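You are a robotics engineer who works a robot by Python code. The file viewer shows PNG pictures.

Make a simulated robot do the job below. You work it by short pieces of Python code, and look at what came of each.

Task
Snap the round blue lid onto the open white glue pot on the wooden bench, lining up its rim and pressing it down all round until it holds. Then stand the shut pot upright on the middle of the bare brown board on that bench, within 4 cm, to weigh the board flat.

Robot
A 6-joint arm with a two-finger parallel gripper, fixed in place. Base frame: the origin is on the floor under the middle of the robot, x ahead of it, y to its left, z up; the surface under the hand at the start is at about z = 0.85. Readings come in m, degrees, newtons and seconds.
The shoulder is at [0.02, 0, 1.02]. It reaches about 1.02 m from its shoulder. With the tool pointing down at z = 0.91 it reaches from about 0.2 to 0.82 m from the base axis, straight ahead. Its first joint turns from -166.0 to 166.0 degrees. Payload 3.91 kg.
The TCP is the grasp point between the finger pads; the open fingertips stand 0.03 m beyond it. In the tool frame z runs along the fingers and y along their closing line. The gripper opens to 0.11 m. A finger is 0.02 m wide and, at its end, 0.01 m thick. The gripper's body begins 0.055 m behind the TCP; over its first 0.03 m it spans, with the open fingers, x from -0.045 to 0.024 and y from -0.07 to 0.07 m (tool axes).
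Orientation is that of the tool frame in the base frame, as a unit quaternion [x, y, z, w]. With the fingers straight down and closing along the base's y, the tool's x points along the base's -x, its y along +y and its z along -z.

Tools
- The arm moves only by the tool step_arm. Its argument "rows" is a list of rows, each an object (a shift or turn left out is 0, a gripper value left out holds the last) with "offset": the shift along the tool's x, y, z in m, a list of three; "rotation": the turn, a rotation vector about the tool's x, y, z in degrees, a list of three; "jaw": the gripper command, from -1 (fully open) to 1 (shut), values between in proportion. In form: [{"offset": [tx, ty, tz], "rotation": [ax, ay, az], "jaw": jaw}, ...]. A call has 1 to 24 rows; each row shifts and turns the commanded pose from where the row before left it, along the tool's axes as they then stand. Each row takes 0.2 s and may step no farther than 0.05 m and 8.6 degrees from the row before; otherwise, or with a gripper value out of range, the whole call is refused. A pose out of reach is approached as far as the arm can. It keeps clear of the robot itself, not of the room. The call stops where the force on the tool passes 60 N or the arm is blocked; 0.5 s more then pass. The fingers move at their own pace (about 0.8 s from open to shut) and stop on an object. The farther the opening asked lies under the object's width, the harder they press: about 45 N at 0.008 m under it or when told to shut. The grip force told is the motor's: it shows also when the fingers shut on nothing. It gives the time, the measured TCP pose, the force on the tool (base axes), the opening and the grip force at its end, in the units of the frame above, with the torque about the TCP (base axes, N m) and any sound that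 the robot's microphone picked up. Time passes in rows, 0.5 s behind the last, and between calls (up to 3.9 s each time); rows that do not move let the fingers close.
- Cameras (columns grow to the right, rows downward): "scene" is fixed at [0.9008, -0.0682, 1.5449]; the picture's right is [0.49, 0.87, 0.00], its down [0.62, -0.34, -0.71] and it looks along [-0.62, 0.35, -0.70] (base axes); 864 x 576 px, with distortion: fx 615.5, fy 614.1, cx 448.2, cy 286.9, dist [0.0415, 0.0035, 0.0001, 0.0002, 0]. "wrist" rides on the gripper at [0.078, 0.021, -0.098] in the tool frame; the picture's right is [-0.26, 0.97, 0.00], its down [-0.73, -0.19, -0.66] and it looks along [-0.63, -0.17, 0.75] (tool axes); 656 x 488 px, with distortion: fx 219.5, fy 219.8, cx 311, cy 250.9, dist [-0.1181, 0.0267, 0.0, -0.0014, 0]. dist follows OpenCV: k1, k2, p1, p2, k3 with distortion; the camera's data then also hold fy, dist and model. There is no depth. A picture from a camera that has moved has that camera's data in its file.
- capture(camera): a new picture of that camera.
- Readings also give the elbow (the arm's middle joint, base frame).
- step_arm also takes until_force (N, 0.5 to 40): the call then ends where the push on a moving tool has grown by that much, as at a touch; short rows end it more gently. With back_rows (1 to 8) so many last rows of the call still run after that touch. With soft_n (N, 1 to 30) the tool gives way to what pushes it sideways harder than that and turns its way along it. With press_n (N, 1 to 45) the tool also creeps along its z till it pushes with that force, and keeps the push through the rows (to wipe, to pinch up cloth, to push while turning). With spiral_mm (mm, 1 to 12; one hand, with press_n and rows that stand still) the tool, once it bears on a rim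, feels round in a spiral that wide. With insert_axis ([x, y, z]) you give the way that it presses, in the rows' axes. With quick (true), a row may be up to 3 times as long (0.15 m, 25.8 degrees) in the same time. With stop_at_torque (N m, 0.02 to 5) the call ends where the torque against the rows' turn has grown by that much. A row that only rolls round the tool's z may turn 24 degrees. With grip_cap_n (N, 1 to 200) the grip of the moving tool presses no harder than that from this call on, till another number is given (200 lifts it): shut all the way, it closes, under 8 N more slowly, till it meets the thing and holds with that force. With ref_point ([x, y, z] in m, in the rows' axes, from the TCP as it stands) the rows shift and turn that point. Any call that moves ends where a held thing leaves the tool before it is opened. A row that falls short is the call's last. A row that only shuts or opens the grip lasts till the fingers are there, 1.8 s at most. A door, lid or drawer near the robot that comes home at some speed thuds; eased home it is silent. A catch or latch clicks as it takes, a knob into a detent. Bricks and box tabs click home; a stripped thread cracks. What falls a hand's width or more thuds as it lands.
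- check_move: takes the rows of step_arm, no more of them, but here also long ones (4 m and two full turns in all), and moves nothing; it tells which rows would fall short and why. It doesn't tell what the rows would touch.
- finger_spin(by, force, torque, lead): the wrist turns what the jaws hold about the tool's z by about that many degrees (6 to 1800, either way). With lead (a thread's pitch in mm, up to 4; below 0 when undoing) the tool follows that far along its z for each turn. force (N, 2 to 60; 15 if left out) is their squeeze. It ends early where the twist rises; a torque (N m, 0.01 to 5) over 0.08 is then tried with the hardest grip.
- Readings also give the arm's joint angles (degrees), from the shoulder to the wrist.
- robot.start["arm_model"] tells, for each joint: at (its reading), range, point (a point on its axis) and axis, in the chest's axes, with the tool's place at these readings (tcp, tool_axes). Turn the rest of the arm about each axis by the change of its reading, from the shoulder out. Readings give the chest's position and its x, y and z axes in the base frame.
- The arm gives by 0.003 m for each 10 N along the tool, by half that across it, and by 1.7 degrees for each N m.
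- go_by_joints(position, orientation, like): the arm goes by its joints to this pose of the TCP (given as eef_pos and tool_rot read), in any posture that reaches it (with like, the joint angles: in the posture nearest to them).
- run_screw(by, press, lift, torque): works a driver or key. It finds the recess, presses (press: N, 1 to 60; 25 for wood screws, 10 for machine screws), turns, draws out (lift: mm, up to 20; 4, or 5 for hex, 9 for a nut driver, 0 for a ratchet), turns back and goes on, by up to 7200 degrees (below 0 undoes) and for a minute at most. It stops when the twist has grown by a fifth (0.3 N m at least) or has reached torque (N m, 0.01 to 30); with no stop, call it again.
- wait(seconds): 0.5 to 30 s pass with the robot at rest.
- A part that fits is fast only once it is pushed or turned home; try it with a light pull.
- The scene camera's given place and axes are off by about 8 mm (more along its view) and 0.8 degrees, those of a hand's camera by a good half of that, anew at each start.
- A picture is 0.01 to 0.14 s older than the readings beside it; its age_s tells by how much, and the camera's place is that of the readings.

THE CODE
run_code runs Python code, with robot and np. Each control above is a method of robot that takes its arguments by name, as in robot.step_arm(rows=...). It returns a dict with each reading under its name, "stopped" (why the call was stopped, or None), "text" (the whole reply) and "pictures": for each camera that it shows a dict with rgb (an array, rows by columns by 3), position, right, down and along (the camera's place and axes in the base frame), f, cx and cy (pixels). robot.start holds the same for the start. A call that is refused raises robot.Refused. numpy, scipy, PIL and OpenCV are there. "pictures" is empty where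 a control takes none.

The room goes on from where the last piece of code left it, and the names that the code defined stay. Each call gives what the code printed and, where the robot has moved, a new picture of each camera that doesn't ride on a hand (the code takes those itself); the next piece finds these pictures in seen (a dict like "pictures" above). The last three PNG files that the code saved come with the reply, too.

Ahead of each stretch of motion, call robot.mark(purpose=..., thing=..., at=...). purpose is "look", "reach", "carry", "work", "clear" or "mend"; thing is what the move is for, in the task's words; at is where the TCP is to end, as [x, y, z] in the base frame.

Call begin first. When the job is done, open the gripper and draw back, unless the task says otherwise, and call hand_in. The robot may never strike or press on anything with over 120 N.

Request:
begin()

```text
The code runs in /workdir/runs/start0.
time: 0.0
eef_pos: [0.2084, 0.4509, 1.1299]
tool_rot: [-0.001, 1.0, 0.001, 0.002]
contact_force: [0.1, -0.3, -0.6]
moment: [0.0, 0.02, 0.04]
opening: 0.11
grasp_force: 0.1
joint angles: [-67.4, 17.7, 0.0, 81.6, -0.1, 80.6, 67.5]
elbow: [0.0579, 0.0893, 1.4293]
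chest position: [0.0003, -0.0005, 1.0205]
chest axes: [[1.0, 0.0, 0.0], [0.0, 1.0, 0.0], [0.0, 0.0, 1.0]]
at 0 s; pictures: scene
```

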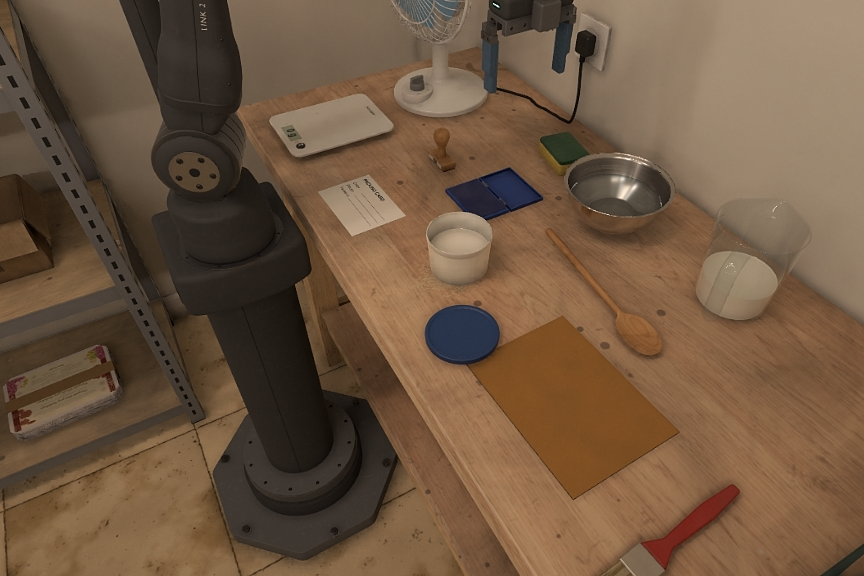

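```python
from PIL import Image
import cv2
print({k:v for k,v in robot.start.items() if k!='pictures'})
s=robot.capture(camera='scene'); w=robot.capture(camera='wrist')
print(s.keys())
S=s['pictures']['scene']; W=w['pictures']['wrist']
print({k:v for k,v in S.items() if k!='rgb'}); print({k:v for k,v in W.items() if k!='rgb'})
Image.fromarray(W['rgb']).save('w0.png')
Image.fromarray(S['rgb']).save('s0.png')
Image.fromarray(S['rgb'][190:390,390:570]).resize((900,1000),Image.BICUBIC).save('s0c.png')
```

```text
{'stopped': None, 'text': 'time: 0.0\neef_pos: [0.2084, 0.4509, 1.1299]\ntool_rot: [-0.001, 1.0, 0.001, 0.002]\ncontact_force: [0.1, -0.3, -0.6]\nmoment: [0.0, 0.02, 0.04]\nopening: 0.11\ngrasp_force: 0.1\njoint angles: [-67.4, 17.7, 0.0, 81.6, -0.1, 80.6, 67.5]\nelbow: [0.0579, 0.0893, 1.4293]\nchest position: [0.0003, -0.0005, 1.0205]\nchest axes: [[1.0, 0.0, 0.0], [0.0, 1.0, 0.0], [0.0, 0.0, 1.0]]', 'time': 0.0, 'eef_pos': [0.2084, 0.4509, 1.1299], 'tool_rot': [-0.001, 1.0, 0.001, 0.002], 'contact_force': [0.1, -0.3, -0.6], 'moment': [0.0, 0.02, 0.04], 'opening': 0.11, 'grasp_force': 0.1, 'joint angles': [-67.4, 17.7, 0.0, 81.6, -0.1, 80.6, 67.5], 'elbow': [0.0579, 0.0893, 1.4293], 'chest position': [0.0003, -0.0005, 1.0205], 'chest axes': [[1.0, 0.0, 0.0], [0.0, 1.0, 0.0], [0.0, 0.0, 1.0]], 'arm_model': {'at': [-67.4, 17.68, 0.0, 81.63, -0.11, 80.58, 67.45], 'range': [[-164.0, 164.0], [-84.0, 118.0], [0.0, 0.0], [2.0, 152.0], [-164.0, 164.0], [-115.0, 115.0], [-172.0, 172.0]], 'point': [[0.02, 0.0, -0.17], [0.02, 0.0, 0.0], [0.0347, 0.0353, 0.12], [0.0581, 0.0914, 0.4093], [0.1047, 0.2035, 0.3589], [0.2079, 0.4513, 0.3149], [0.2081, 0.4514, 0.2449]], 'axis': [[0.0, 0.0, -1.0], [-0.9232, 0.3844, 0.0], [0.0, 0.0, 0.0], [-0.9232, 0.3844, 0.0], [0.3793, 0.911, -0.1618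], [-0.9233, 0.3841, -0.0019], [0.0025, 0.0011, -1.0]], 'slides': [False, False, False, False, False, False, False], 'tcp': [0.2084, 0.4515, 0.1099], 'tool_axes': [[-1.0, 0.0007, -0.0025], [0.0007, 1.0, 0.0011], [0.0025, 0.0011, -1.0]]}}
dict_keys(['stopped', 'text', 'taken', 'pictures'])
{'position': array([ 0.9008, -0.0682,  1.5449]), 'right': array([0.4867, 0.8735, 0.    ]), 'down': array([ 0.6152, -0.3428, -0.7099]), 'along': array([-0.6201,  0.3455, -0.7043]), 'f': 615.5, 'cx': 448.2, 'cy': 286.9, 'fy': 614.1, 'dist': array([0.0415, 0.0035, 0.0001, 0.0002, 0.    ]), 'model': 'radial', 'age_s': 0.088}
{'position': array([0.1306, 0.4727, 1.2269]), 'right': array([0.2579, 0.9662, 0.0014]), 'down': array([ 0.7274, -0.1951,  0.6579]), 'along': array([ 0.6359, -0.1687, -0.7531]), 'f': 219.5, 'cx': 311.0, 'cy': 250.9, 'fy': 219.8, 'dist': array([-0.1181,  0.0267,  0.    , -0.0014,  0.    ]), 'model': 'radial', 'age_s': 0.038}
at 0 s; pictures: w0.png, s0.png, s0c.png
```

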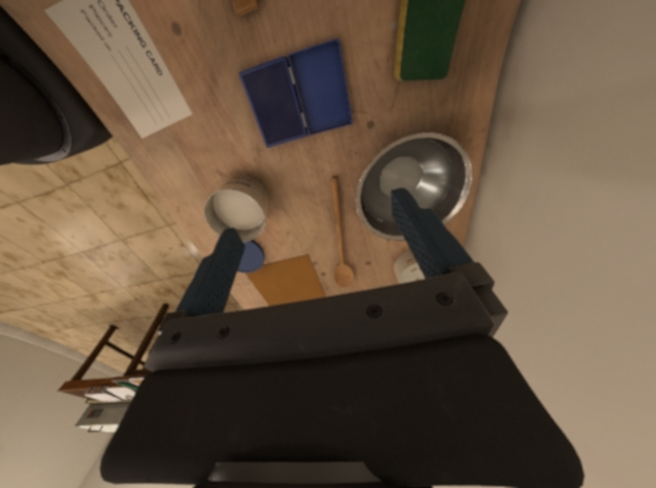

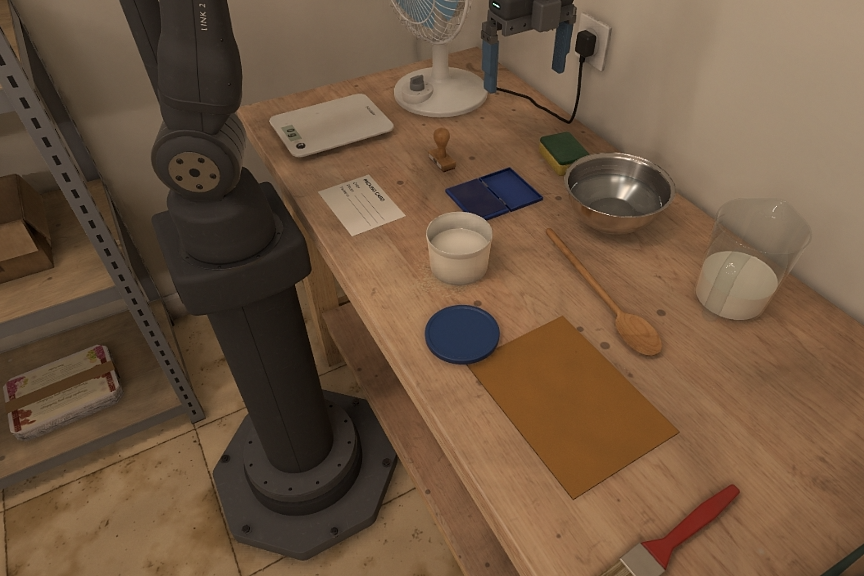

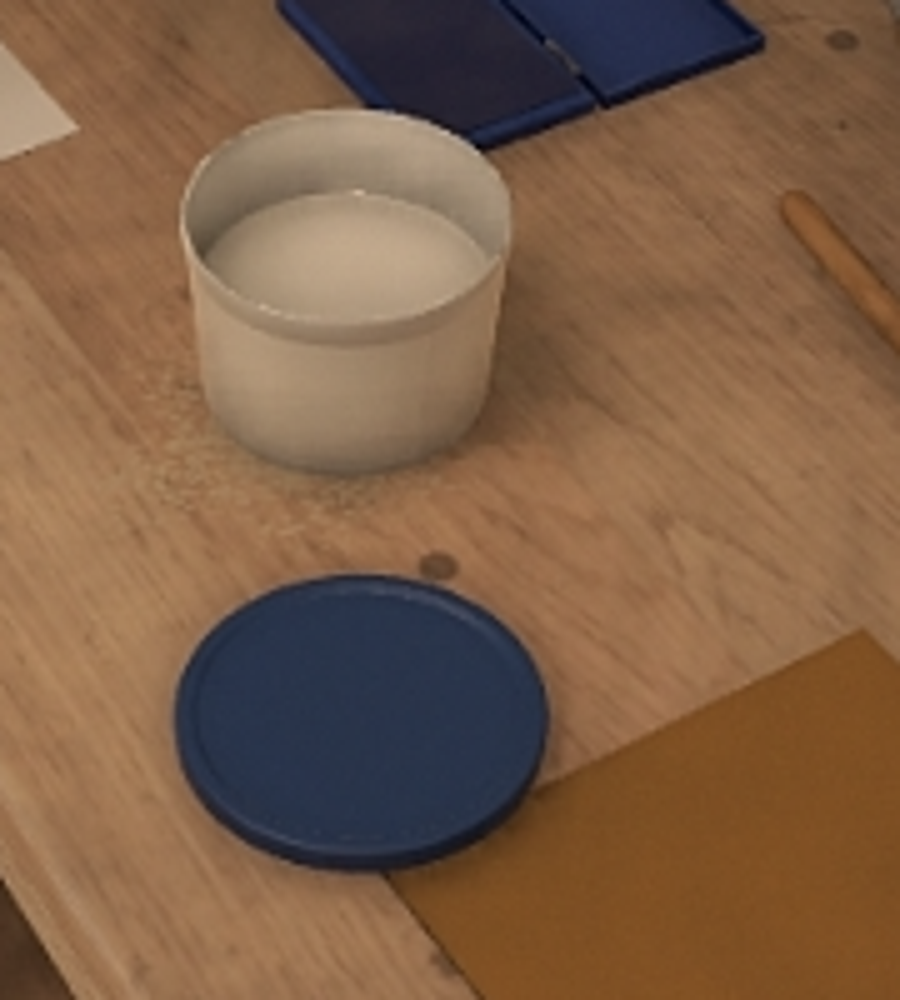

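```python
from scipy.spatial.transform import Rotation as Rot
from scipy.optimize import least_squares
from scipy import ndimage as ndi
np.set_printoptions(precision=4,suppress=True)
def Km(c): return np.array([[c['f'],0,c['cx']],[0,c['fy'],c['cy']],[0,0,1]])
def Rm(c): return np.array([c['right'],c['down'],c['along']])
def ray(c,uv):
    uv=np.array(uv,float).reshape(-1,1,2)
    n=cv2.undistortPointsIter(uv,Km(c),np.array(c['dist']),None,None,(cv2.TERM_CRITERIA_COUNT,50,1e-9)).reshape(-1,2)
    d=np.c_[n,np.ones(len(n))]@Rm(c)
    return d/np.linalg.norm(d,axis=1)[:,None]
def onz(c,uv,z):
    d=ray(c,uv); t=(z-c['position'][2])/d[:,2]
    return c['position']+d*t[:,None]
def proj(c,P):
    P=np.array(P,float).reshape(-1,3)
    Q=(P-c['position'])@Rm(c).T
    return cv2.projectPoints(Q,np.zeros(3),np.zeros(3),Km(c),np.array(c['dist']))[0].reshape(-1,2)
def tri(obs):
    A=np.zeros((3,3));b=np.zeros(3)
    for c,uv in obs:
        d=ray(c,uv)[0];M=np.eye(3)-np.outer(d,d);A+=M;b+=M@c['position']
    p=np.linalg.solve(A,b)
    return p,[float(np.linalg.norm(np.cross(p-c['position'],ray(c,uv)[0]))) for c,uv in obs]
print('board',onz(S,[(562.5,316),(679,432.5),(574,498),(466,364)],0.852))
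cr=lambda u,v:(390+(u+.5)/5-.5,190+(v+.5)/5-.5)
print('lid',onz(S,[cr(175,715),cr(550,715),cr(360,573),cr(360,857)],0.86))
print('pot bottom',onz(S,[cr(205,390),cr(490,390),cr(345,473)],0.85))
for z in (.9,.91,.92): print('pot rim',z,onz(S,[cr(180,220),cr(512,220),cr(346,108),cr(346,327)],z))
for n,a,b in [('card',(405,216),(191,114)),('card',(352,235),(142,138)),('pad',(542,198),(352,123)),('board',(562.5,316),(308,255)),('spoon',(549,229),(335,177)),('pad',(446,190),(240,72)),('knot',(558,198),(370,125)),('knot',(400,182),(177,29))]:
    print(n,tri([(S,a),(W,b)]))
print(proj(S,[[0.2084,0.4509-.06,1.0999],[0.2084,0.4509+.06,1.0999]]))
Image.fromarray(S['rgb'][0:120,460:610]).resize((1050,840),Image.BICUBIC).save('a.png')
Image.fromarray(W['rgb'][150:320,180:380]).resize((1200,1020),Image.BICUBIC).save('b.png')
```

```text
board [[0.4306 0.3931 0.852 ]
 [0.6666 0.4008 0.852 ]
 [0.673  0.2288 0.852 ]
 [0.4389 0.218  0.852 ]]
lid [[0.3644 0.191  0.86  ]
 [0.418  0.2872 0.86  ]
 [0.3408 0.2674 0.86  ]
 [0.4366 0.212  0.86  ]]
pot bottom [[0.2351 0.2694 0.85  ]
 [0.281  0.3518 0.85  ]
 [0.2917 0.2903 0.85  ]]
pot rim 0.9 [[0.2071 0.2762 0.9   ]
 [0.2598 0.3706 0.9   ]
 [0.182  0.3529 0.9   ]
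 [0.2789 0.2974 0.9   ]]
pot rim 0.91 [[0.2179 0.2708 0.91  ]
 [0.2697 0.3638 0.91  ]
 [0.1932 0.3464 0.91  ]
 [0.2885 0.2917 0.91  ]]
pot rim 0.92 [[0.2286 0.2655 0.92  ]
 [0.2797 0.357  0.92  ]
 [0.2043 0.3398 0.92  ]
 [0.2981 0.286  0.92  ]]
card (array([0.124 , 0.2859, 0.8716]), [0.007431656087755548, 0.007431656087755483])
card (array([0.1271, 0.1855, 0.8692]), [0.009117060830015, 0.00911706083001496])
pad (array([0.2027, 0.5135, 0.8831]), [0.0009812882837951112, 0.000981288283795144])
board (array([0.4423, 0.3825, 0.8689]), [0.0006826158055841423, 0.0006826158055840427])
spoon (array([0.2777, 0.4743, 0.881 ]), [0.000339269656482723, 0.0003392696564829741])
pad (array([0.1001, 0.3805, 0.8802]), [0.006556522398694554, 0.006556522398694631])
knot (array([0.2128, 0.5401, 0.8797]), [0.0002626169389804377, 0.0002626169389804537])
knot (array([0.0348, 0.3216, 0.8745]), [0.00949621427013499, 0.009496214270134936])
[[492.1041 104.0012]
 [559.0904  84.7511]]
at 0 s; pictures: a.png, b.png
```

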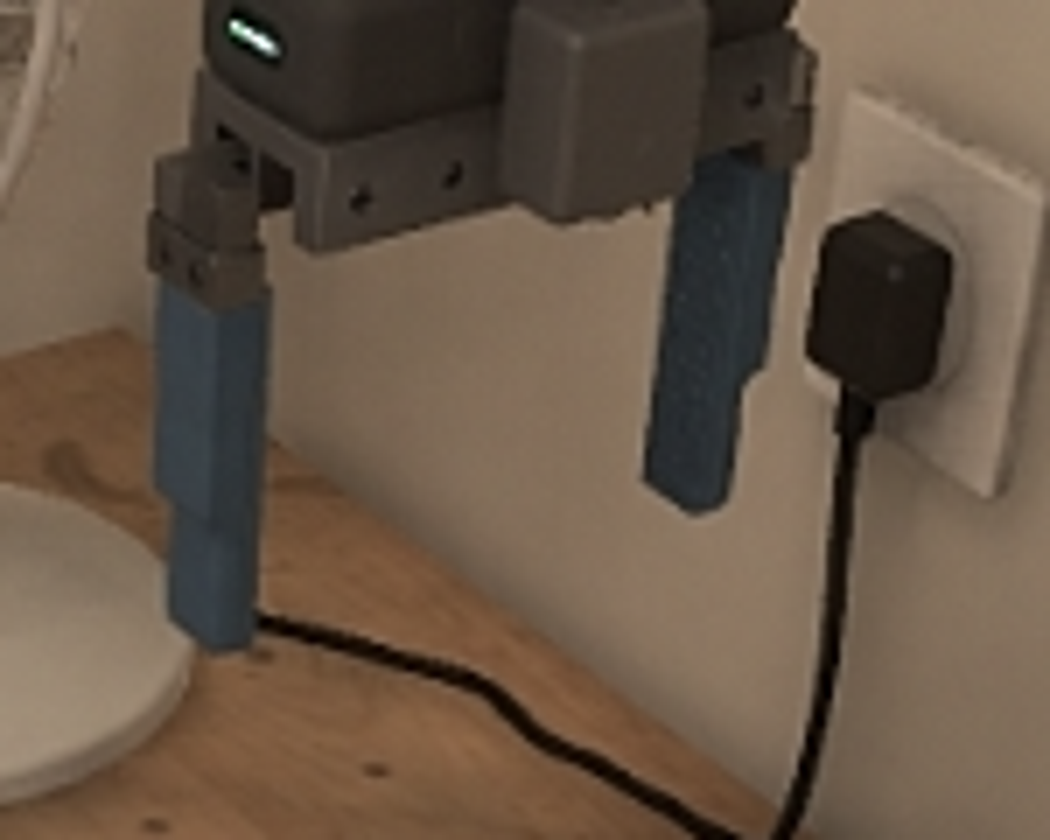

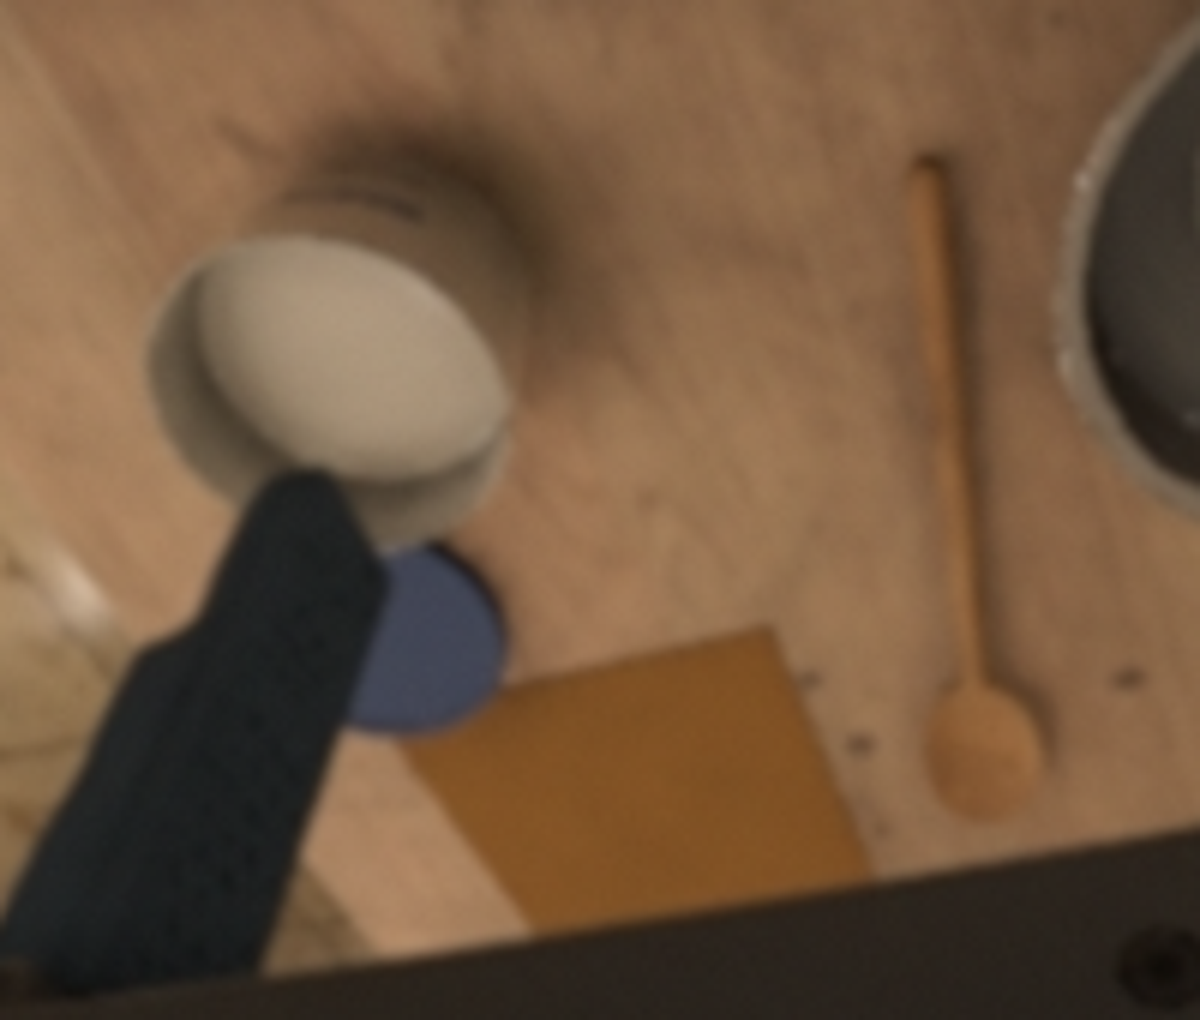

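```python
cur=robot.start
def pose(r=None):
    r=r or cur
    return np.array(r['eef_pos']),Rot.from_quat(r['tool_rot'])
def Rdown(yaw=0): return Rot.from_euler('z',yaw,degrees=True)*Rot.from_quat([0,1,0,0])
def rows_from(p0,R0,poses,jaws=None):
    rows=[];p,R=np.array(p0),R0
    for i,(q,Q) in enumerate(poses):
        r={'offset':[float(x) for x in R.inv().apply(np.array(q)-p)],'rotation':[float(x) for x in (R.inv()*Q).as_rotvec(degrees=True)]}
        if jaws is not None and jaws[i] is not None: r['jaw']=float(jaws[i])
        rows.append(r);p,R=np.array(q),Q
    return rows
def line(p1,R1,n,jaw=None,ease=True,frm=None):
    p0,R0=frm or pose(); rv=(R0.inv()*R1).as_rotvec()
    ts=np.arange(1,n+1)/n
    if ease: ts=0.5*ts+0.5*(3*ts**2-2*ts**3)
    return rows_from(p0,R0,[(p0+(np.array(p1)-p0)*t,R0*Rot.from_rotvec(rv*t)) for t in ts],[jaw]*n)
def step(rows,**k):
    global cur
    cur=robot.step_arm(rows=rows,**k)
    print('\n'.join(l for l in cur['text'].split('\n') if not l.startswith(('chest','elbow'))));print()
    return cur
views=[dict(r=robot.start,S=S,W=W)]
def snap():
    s=robot.capture(camera='scene')['pictures']['scene']; w=robot.capture(camera='wrist')['pictures']['wrist']
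    views.append(dict(r=cur,S=s,W=w)); i=len(views)-1
    Image.fromarray(w['rgb']).resize((1312,976),Image.BICUBIC).save(f'w{i}.png')
    return i
p,R=pose()
print(proj(W,p+R.apply([[0.01,-.055,.03],[-0.01,-.055,.03],[0.01,.055,.03],[-0.01,.055,.03]])))
robot.mark(purpose='reach',thing='round blue lid',at=[0.39,0.24,0.97])
step(line([0.285,0.355,1.06],Rdown(0),6)); snap()
```

```text
[[230.2819 223.6063]
 [242.8905 244.8256]
 [390.244  185.552 ]
 [391.5113 212.3898]]
time: 1.7
eef_pos: [0.2844, 0.3557, 1.0589]
tool_rot: [-0.001, 1.0, 0.001, 0.002]
contact_force: [-0.6, -0.3, -0.4]
moment: [0.01, 0.05, -0.02]
opening: 0.11
grasp_force: 0.1
joint angles: [-53.4, 14.9, 0.0, 95.8, 0.0, 69.2, 53.4]
joints allow a turn about the tool's z of: [110.0, -220.0]
at 2 s; pictures: scene, w1.png
```

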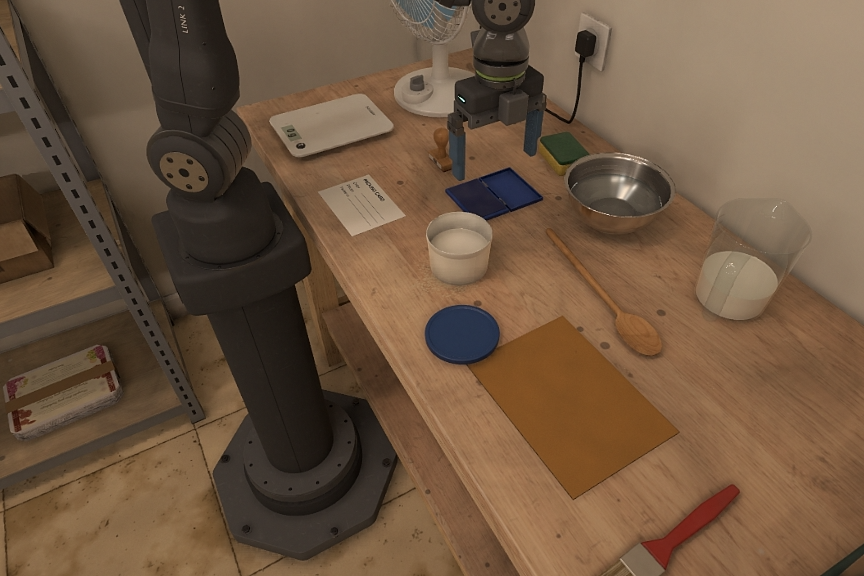

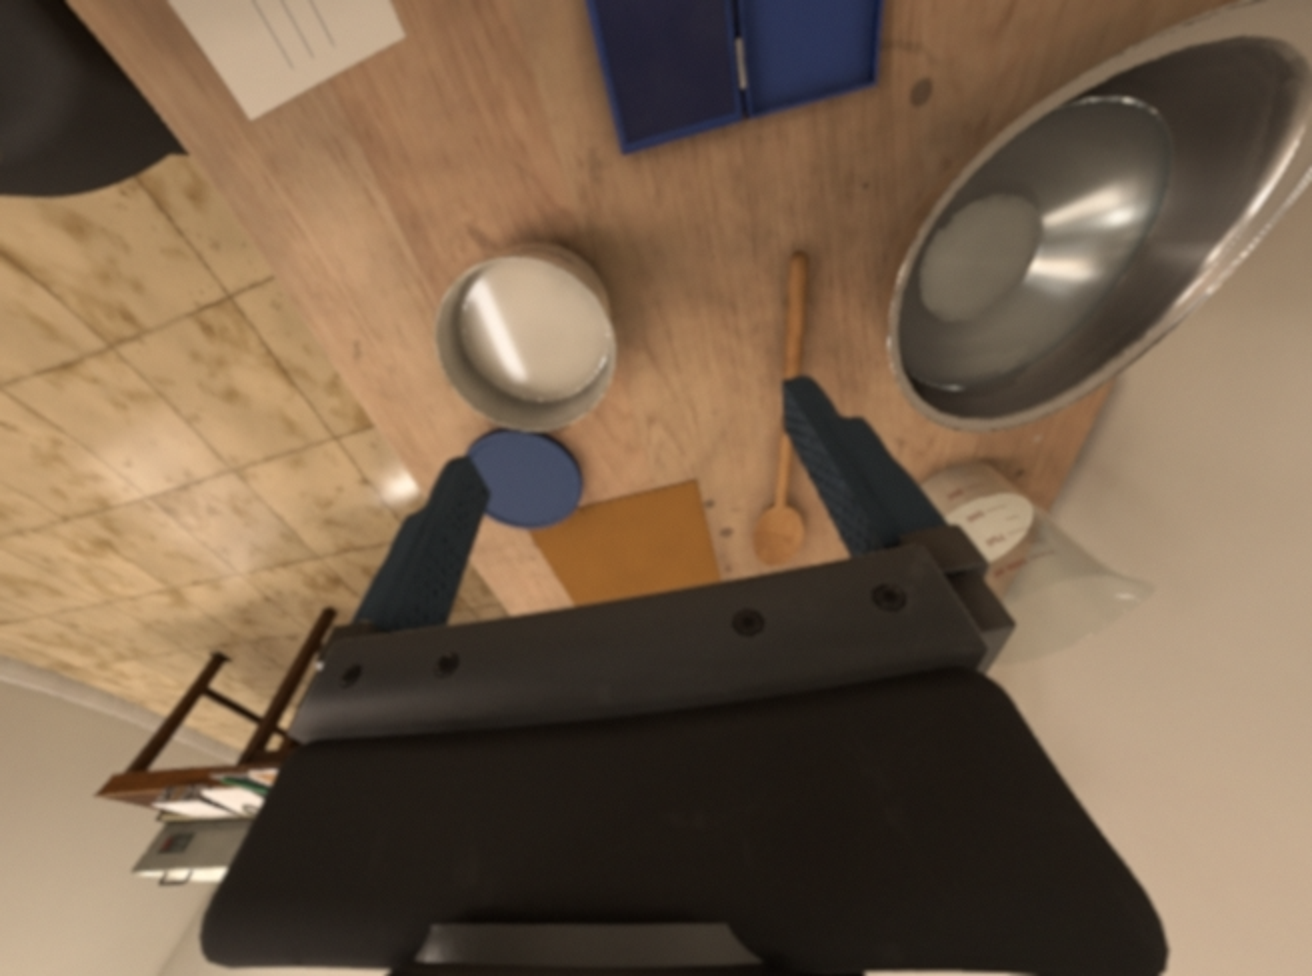

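```python
from PIL import ImageDraw
def tiles(img,pts,h=12,z=10,ncol=5,name='t.png',gain=1.0):
    n=len(pts);sz=(2*h+1)*z
    out=Image.new('RGB',(ncol*(sz+4),((n-1)//ncol+1)*(sz+4)))
    im=Image.fromarray(np.clip(img*gain,0,255).astype(np.uint8))
    for i,(k,(u,v)) in enumerate(pts.items()):
        u0,v0=int(round(u)),int(round(v))
        t=im.crop((u0-h,v0-h,u0+h+1,v0+h+1)).resize((sz,sz),Image.BICUBIC)
        d=ImageDraw.Draw(t);x=(u-u0+h+.5)*z;y=(v-v0+h+.5)*z
        d.line([x-6,y,x+6,y],fill=(0,255,0));d.line([x,y-6,x,y+6],fill=(0,255,0));d.text((2,2),f'{k} {u:.1f},{v:.1f}',fill=(255,255,0))
        out.paste(t,((i%ncol)*(sz+4),(i//ncol)*(sz+4)))
    out.save(name)
FS=dict(c1=(405,216),c2=(352,235),c3=(368,175),c4=(318,192),p1=(542.5,198),b1=(562.5,316),k1=(558,198),k2=(400,182),k3=(581,329.5),k4=(605,345),k5=(477,303),k6=(679,301),b2=(679,432.5),b3=(574,498),k7=(558,214.5))
F0=dict(c1=(191,114),c2=(142,138),c4=(46,10),p1=(352,123),b1=(308,254),k1=(370,125),k2=(177,29),k3=(314.5,263),k4=(323,273.5),k6=(367.5,263))
F1=dict(c1=(202.5,18),c2=(125,60),p1=(438.5,42),b1=(347.7,239.3),k1=(460,45.5),k3=(354.5,251.5),k4=(362.5,266),k7=(432.5,92.5))
tiles(S['rgb'],FS,name='a.png',gain=1.2);tiles(views[0]['W']['rgb'],F0,name='b.png',gain=1.3);tiles(views[1]['W']['rgb'],F1,name='c.png')
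```

```text
at 2 s; pictures: a.png, b.png, c.png
```

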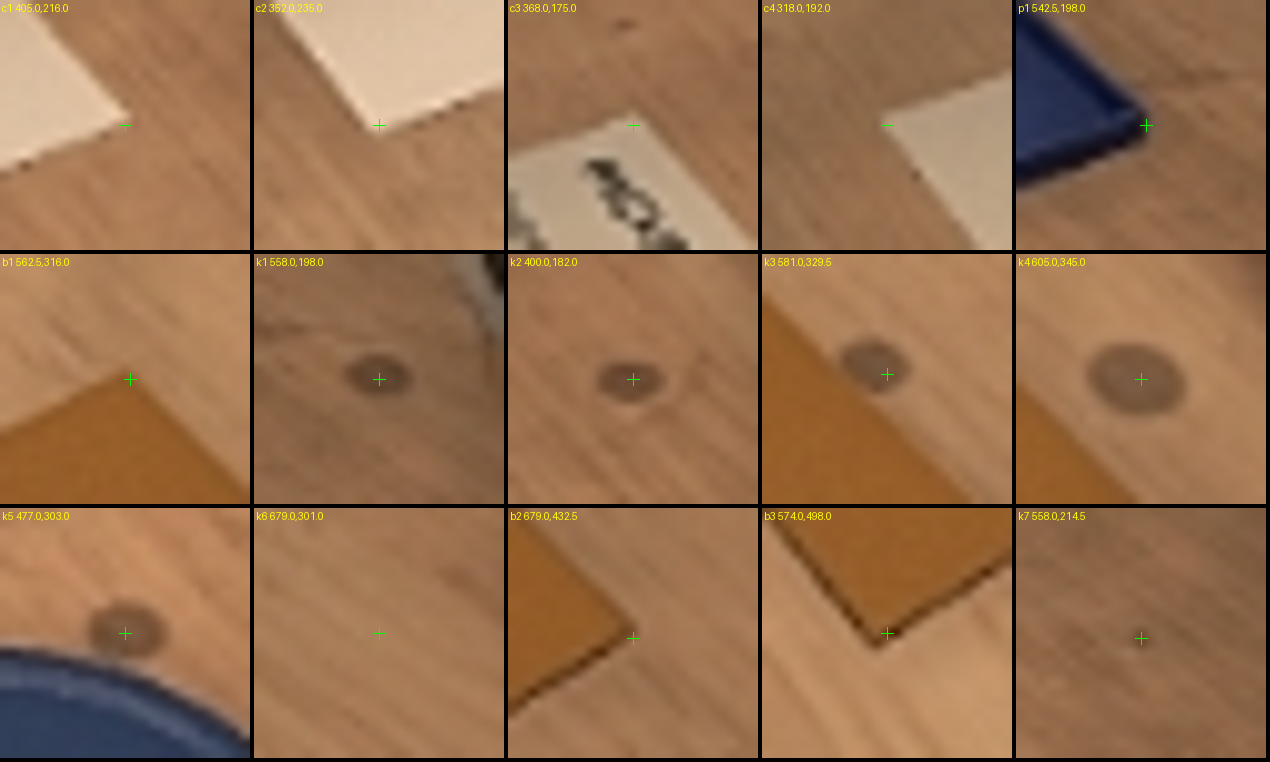

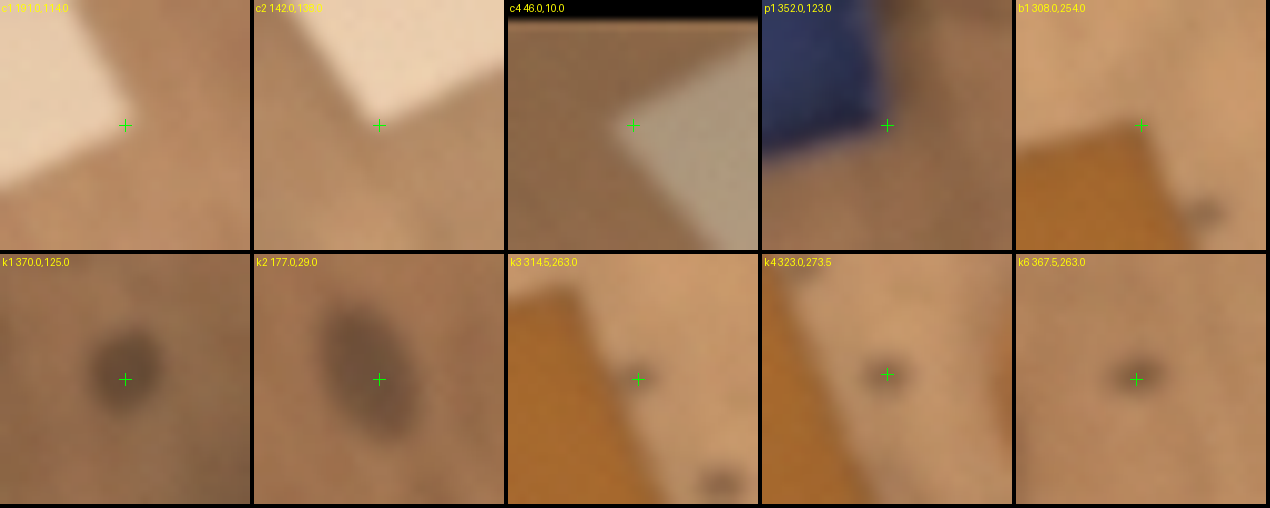

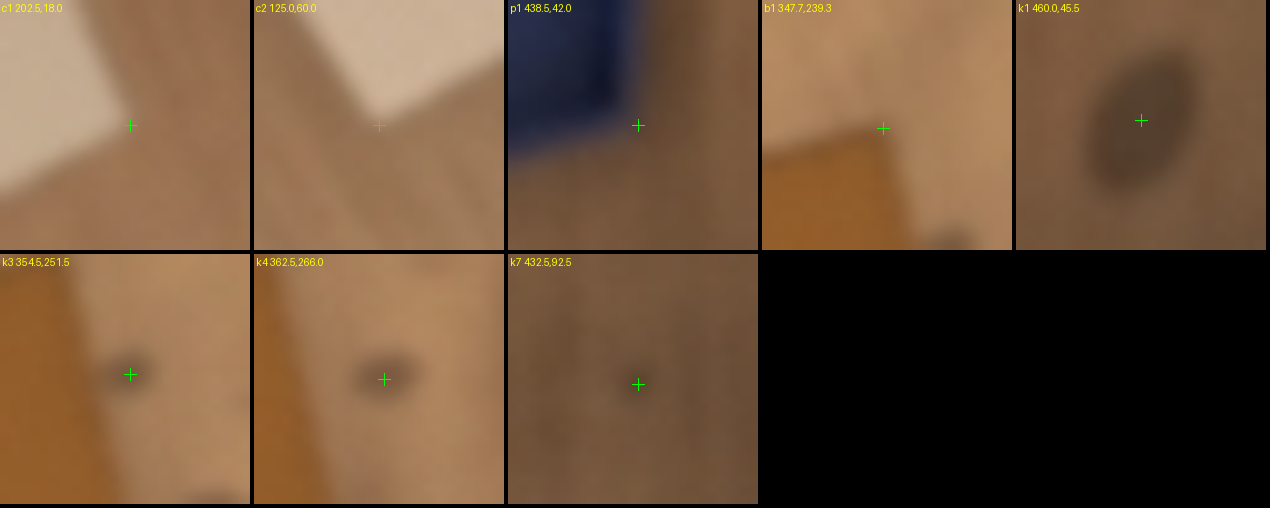

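```python
FS=dict(c1=(405.8,215.3),c2=(352,236),c3=(368.2,173.7),c4=(317.2,191.7),b1=(562.1,314.9),k1=(558,197.6),k2=(399.7,182.3),k3=(579.8,328.7),k4=(604.5,345),k5=(477.2,302.9),b2=(679.2,431.6),b3=(572.9,499),k7=(558,214.8))
F0=dict(c1=(192,113.5),c2=(141.8,138.7),c4=(44,10),b1=(308.2,253.3),k1=(370,124.1),k2=(176.1,28.5),k3=(314.2,262.8),k4=(322.9,273.6))
F1=dict(c1=(202.6,17.7),c2=(124.8,60.1),b1=(347.9,239.3),k1=(460,45.7),k3=(354.2,251.4),k4=(362.6,265.8),k7=(432.5,92.6))
views[0]['F']=F0;views[1]['F']=F1
def corrS(x,c=None):
    c=dict(c or S);Q=Rot.from_rotvec(x[3:6]);c['position']=c['position']+x[:3]
    for k in('right','down','along'):c[k]=Q.apply(c[k])
    return c
def corrW(x,v):
    c=dict(v['W']);p,R=pose(v['r']);Q=Rot.from_rotvec(R.apply(x[3:6]));c['position']=c['position']+R.apply(x[:3])
    for k in('right','down','along'):c[k]=Q.apply(c[k])
    return c
names=['c1','c2','c4','b1','k1','k2','k3','k4','k7']
def res(x):
    r=[x[:3]/.008,x[3:6]/np.radians(.8),x[6:9]/.004,x[9:12]/np.radians(.5)]
    cs=corrS(x[:6]);P={n:np.r_[x[13+2*i:15+2*i],x[12]+(0.001 if n[0]=='b' else 0)] for i,n in enumerate(names)}
    for n in names:r.append((proj(cs,P[n])[0]-FS[n])/.4)
    for v in views:
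        if 'F' not in v: continue
        cw=corrW(x[6:12],v)
        for n,uv in v['F'].items():r.append((proj(cw,P[n])[0]-uv)/.5)
    return np.concatenate(r)
x0=np.r_[np.zeros(12),.85,np.concatenate([onz(S,FS[n],.85)[0,:2] for n in names])]
o=least_squares(res,x0,x_scale=.01);X=o.x
print(X[:3],np.degrees(X[3:6]),X[6:9],np.degrees(X[9:12]),X[12]);print(o.fun.round(1));print(np.sqrt(np.diag(np.linalg.inv(o.jac.T@o.jac)))[:13])
cs=corrS(X[:6])
print('lid',onz(cs,[cr(175,715),cr(550,715),cr(360,573),cr(360,857)],X[12]+.01))
def crop(c,box,z,name,pts=None,gain=1.,lines=None):
    im=Image.fromarray(np.clip(c['rgb']*gain,0,255).astype(np.uint8)).crop(box);im=im.resize((im.width*z,im.height*z),Image.BICUBIC);d=ImageDraw.Draw(im)
    if pts is not None:
        for u,v in pts:
            x=(u-box[0]+.5)*z;y=(v-box[1]+.5)*z;d.ellipse([x-1.5,y-1.5,x+1.5,y+1.5],fill=(0,255,0))
    im.save(name)
def tips(v):
    p,R=pose(v['r']);h=v['r']['opening']/2
    return p+R.apply([[a,s*(h+b),.03] for a in(-.01,.01) for s in(-1,1) for b in(0,.01)])
crop(views[1]['S'],(430,60,560,200),8,'a.png',proj(cs,tips(views[1])),1.5)
crop(views[0]['S'],(460,0,590,120),8,'b.png',proj(cs,tips(views[0])),1.5)
crop(views[1]['W'],(200,110,440,290),5,'c.png',proj(corrW(X[6:12],views[1]),tips(views[1])),1.2)
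```

```text
[ 0.0088 -0.0049 -0.0058] [-0.4748 -0.6403 -0.3586] [ 0.0022  0.0012 -0.0015] [-0.0843  0.2028  0.0453] 0.8457191787293437
[ 1.1 -0.6 -0.7 -0.6 -0.8 -0.4  0.5  0.3 -0.4 -0.2  0.4  0.1  0.1  0.7
 -0.6  0.5  0.4 -0.5  0.2  0.2 -0.4  0.2  0.3 -0.5 -0.1 -0.2  0.   0.1
  0.1 -0.4  0.4  0.2 -0.1 -1.1 -0.4  0.4 -0.5  0.6 -0.   0.4 -0.3  0.2
  0.3  0.1 -0.  -0.1 -0.2 -0.4  0.6  0.2  0.2 -0.9  0.3 -0.1 -0.1  0.3
 -0.  -0.1 -0.2  0.1]
[0.0047 0.005  0.005  0.0031 0.0039 0.004  0.0037 0.0037 0.0037 0.0036
 0.0032 0.0034 0.0041]
lid [[0.3898 0.1802 0.8557]
 [0.4434 0.2747 0.8557]
 [0.3677 0.2552 0.8557]
 [0.4607 0.2007 0.8557]]
at 2 s; pictures: a.png, b.png, c.png
```

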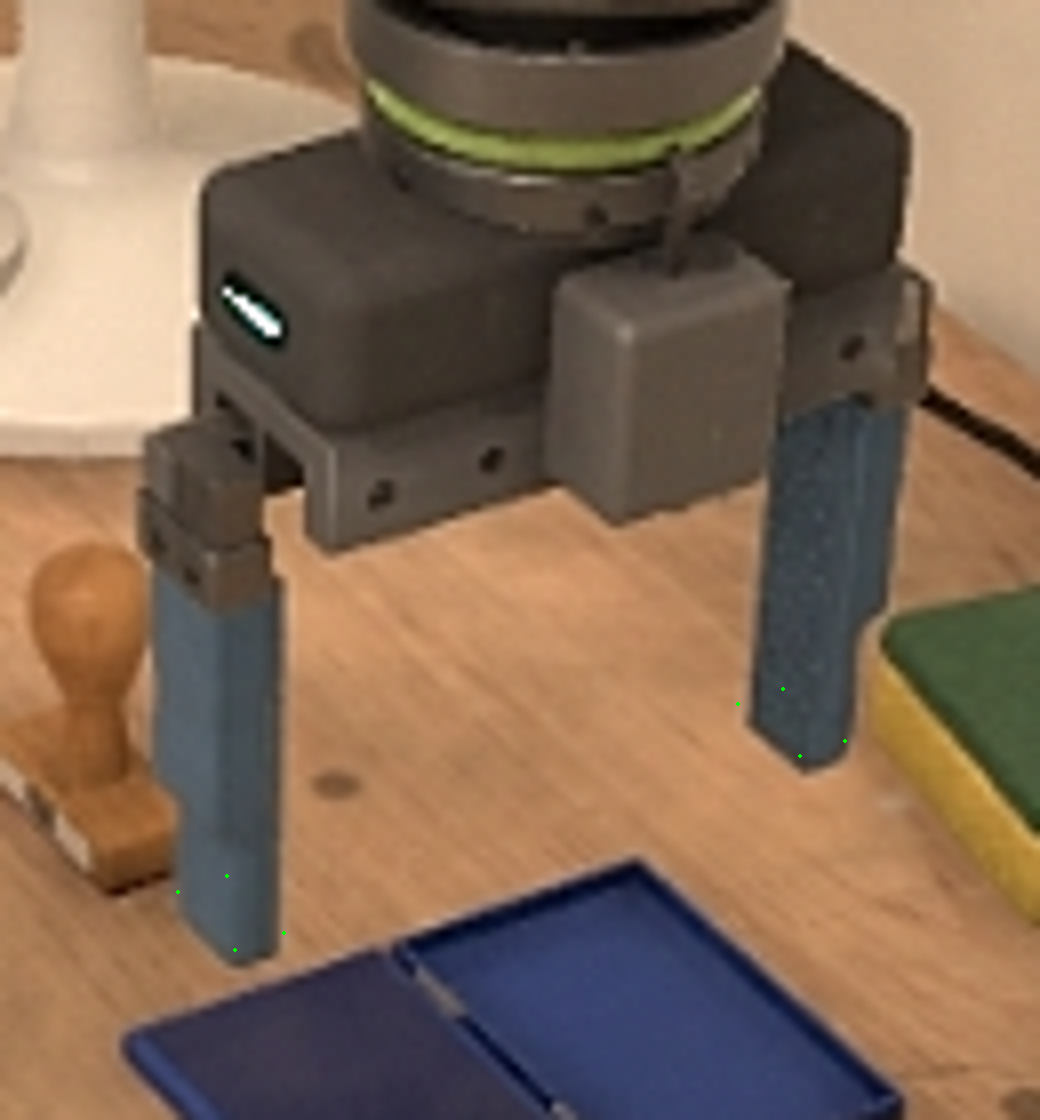

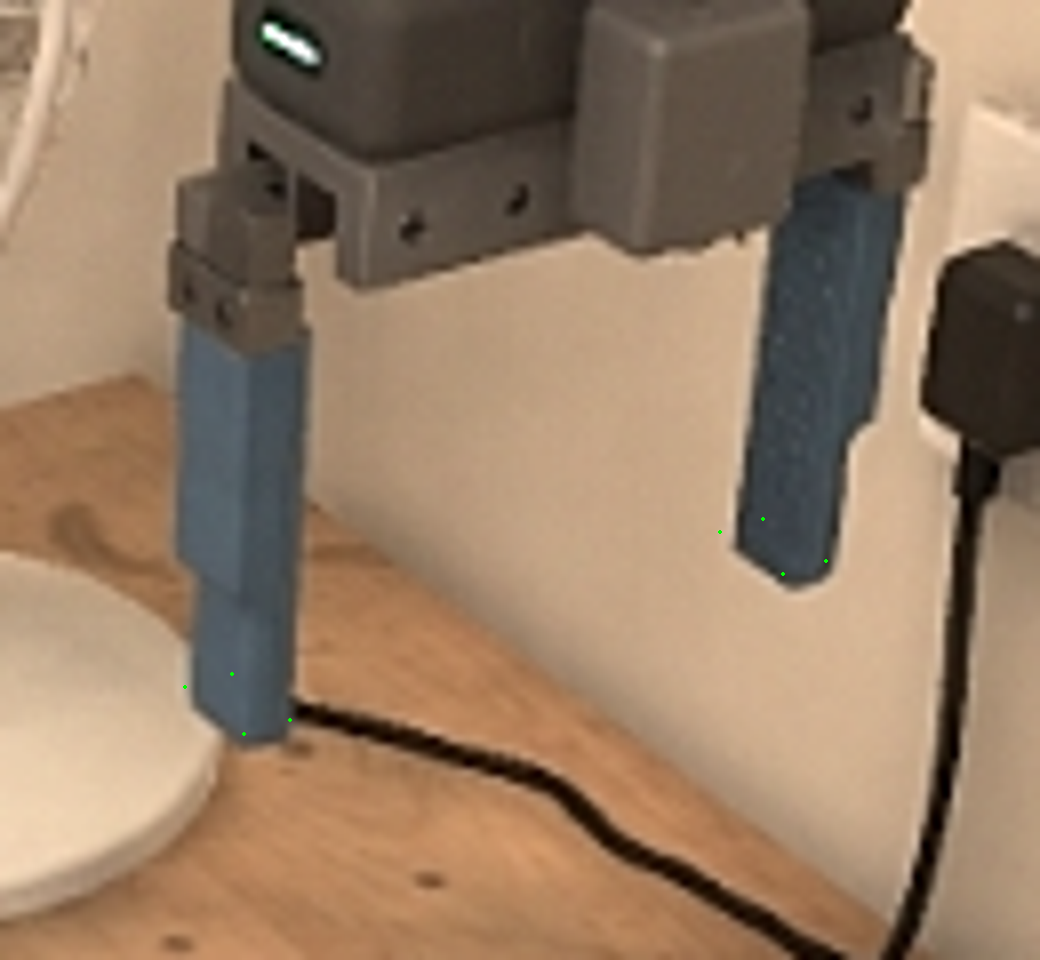

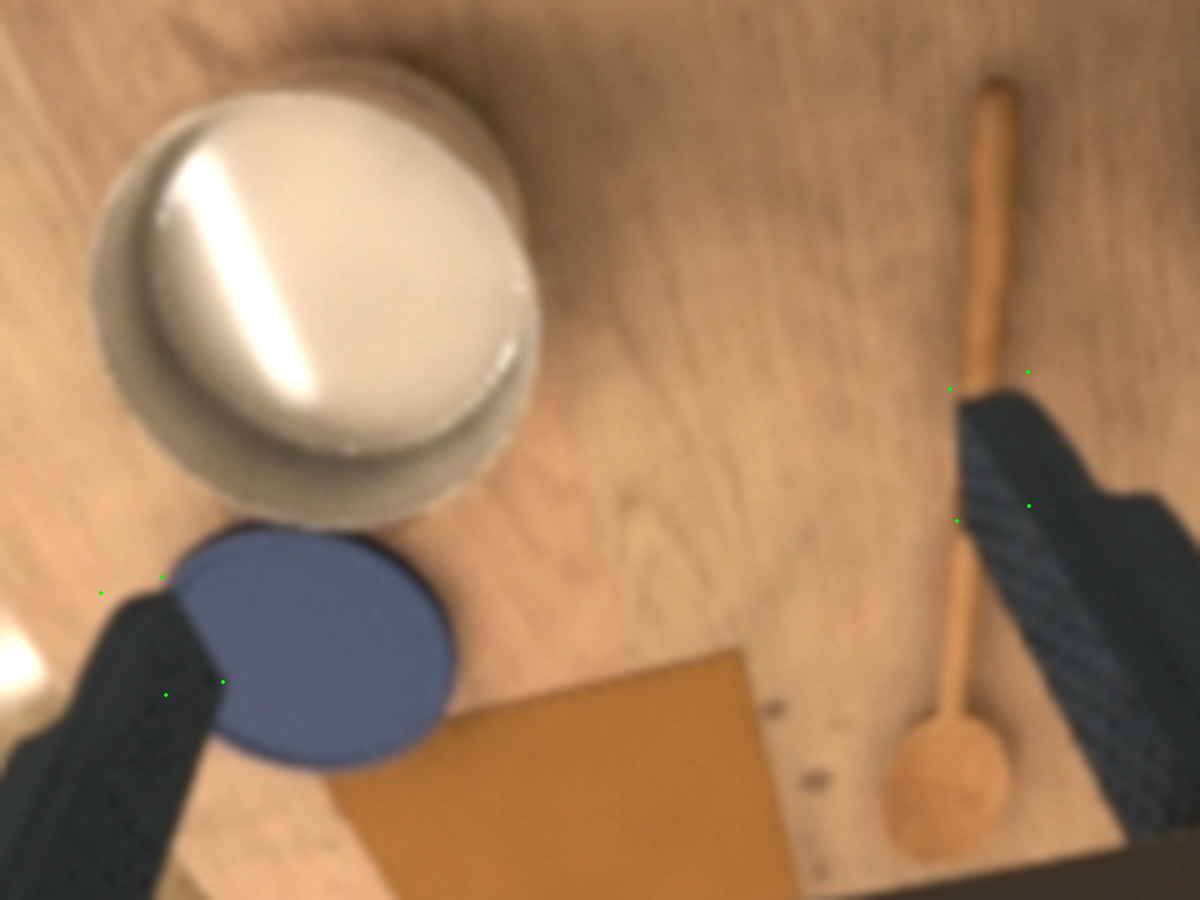

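```python
robot.mark(purpose='reach',thing='round blue lid',at=[0.415,0.228,0.93])
step(line([0.35,0.292,0.997],Rdown(0),5)); snap()
```

```text
time: 3.2
eef_pos: [0.3494, 0.29, 0.9972]
tool_rot: [-0.001, 1.0, -0.003, -0.002]
contact_force: [-0.3, 0.7, -0.8]
moment: [0.03, -0.04, 0.01]
opening: 0.11
grasp_force: 0.1
joint angles: [-41.4, 19.1, 0.0, 100.7, 0.0, 60.5, 41.4]
joints allow a turn about the tool's z of: [130.0, -210.0]
at 3 s; pictures: scene, w2.png
```

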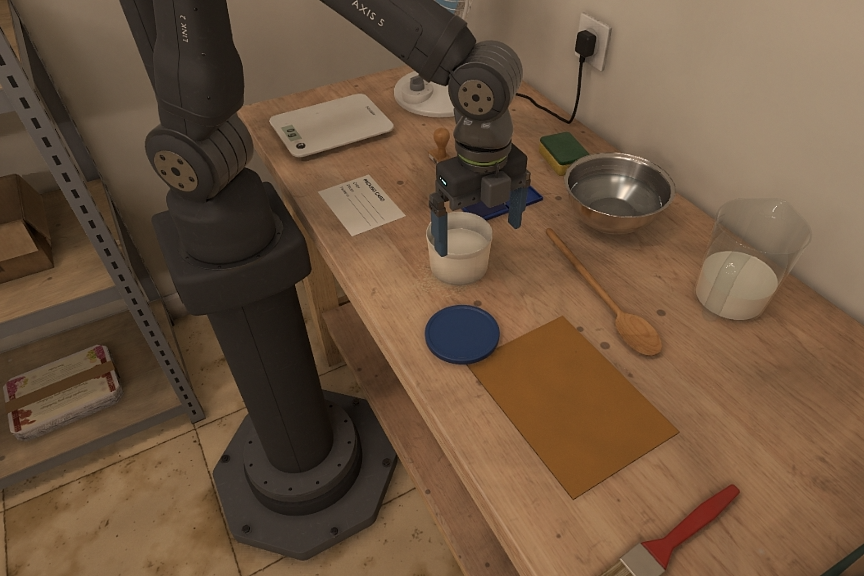

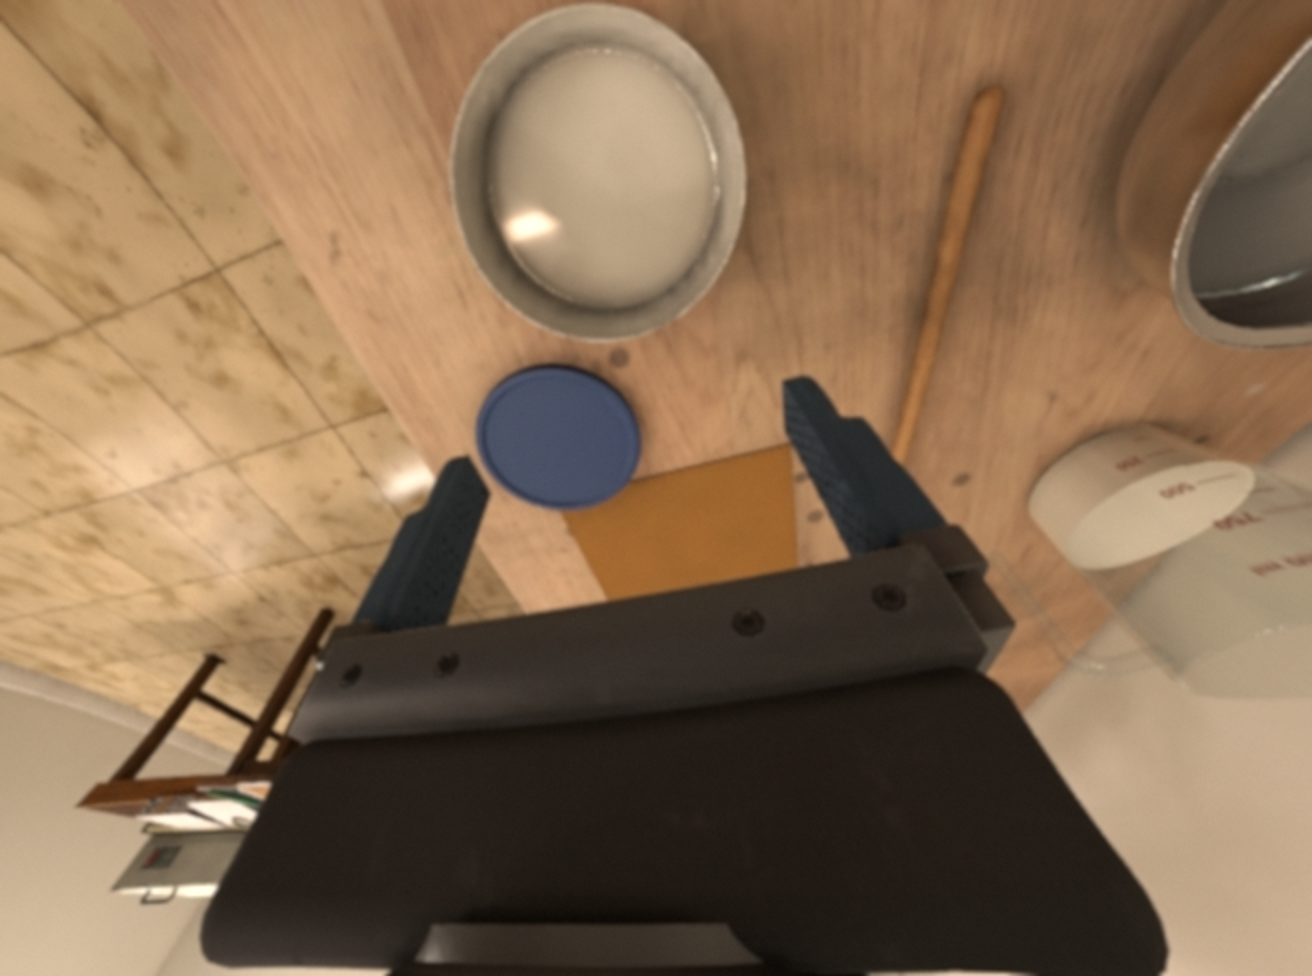

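```python
def circ(cx,cy,z,r,th): return np.c_[cx+r*np.cos(th),cy+r*np.sin(th),np.full(len(th),z)]
def lin(a): return (a/255.)**2.2
def edge_pts(feat,uv,rng=4,sign=-1,minstr=0,sig=0.6):
    # uv: closed curve; search along outward normal for strongest (signed) gradient
    t=np.roll(uv,-1,0)-np.roll(uv,1,0);n=np.c_[t[:,1],-t[:,0]];n/=np.linalg.norm(n,axis=1)[:,None]
    if np.mean(np.sum(n*(uv-uv.mean(0)),1))<0:n=-n
    s=np.arange(-rng,rng+.01,.1);f=ndi.gaussian_filter(feat,sig)
    P=uv[:,None,:]+n[:,None,:]*s[None,:,None]
    val=ndi.map_coordinates(f,[P[...,1],P[...,0]],order=3,mode='nearest')
    g=sign*np.gradient(val,.1,axis=1);k=g.argmax(1)
    return P[np.arange(len(uv)),k],g.max(1),(k>0)&(k<len(s)-1)
def blue(c): a=c['rgb'].astype(float);return -a[...,0]
def white(c): a=c['rgb'].astype(float);return a[...,2]+a[...,1]-1.3*a[...,0]
th=np.linspace(0,2*np.pi,72,endpoint=False)
cw=[corrW(X[6:12],v) for v in views]
print(onz(cs,[cr(180,220),cr(512,220),cr(346,108),cr(346,327)],.925))
print(onz(cw[2],[(225.5,88),(372.5,88),(297,1.5),(301,170)],.925))
print(tri([(cs,cr(346,215)),(cw[2],(299,95))]))
E={}
for nm,c in [('S',cs),(1,cw[1]),(2,cw[2])]:
    uv=proj(c,circ(.415,.228,.853,.054,th));P,g,ok=edge_pts(blue(c),uv,5);E['lid',nm]=P[ok&(g>.5*np.median(g))]
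crop(cs,(415,200,510,370),6,'a.png',np.r_[E['lid','S'],proj(cs,circ(.283,.297,.925,.052,th))],1.2)
crop(cw[2],(210,0,390,270),4,'b.png',np.r_[E['lid',2],proj(cw[2],circ(.283,.297,.925,.052,th))])
F2=dict(k5=(309,178.3),k4=(407,257.7),k3=(400,238.5),k6=(480.5,239.3))
tiles(views[2]['W']['rgb'],F2,name='c.png')
print(proj(cs,onz(cw[2],F2['k6'],X[12])))
```

```text
[[0.2685 0.2485 0.925 ]
 [0.3186 0.3366 0.925 ]
 [0.2464 0.32   0.925 ]
 [0.3353 0.2683 0.925 ]]
[[0.2614 0.2555 0.925 ]
 [0.287  0.3491 0.925 ]
 [0.2345 0.3134 0.925 ]
 [0.3293 0.2875 0.925 ]]
(array([0.2798, 0.3004, 0.9136]), [0.000222176179443027, 0.00022217617944305352])
[[661.2922 312.1821]]
at 3 s; pictures: a.png, b.png, c.png
```

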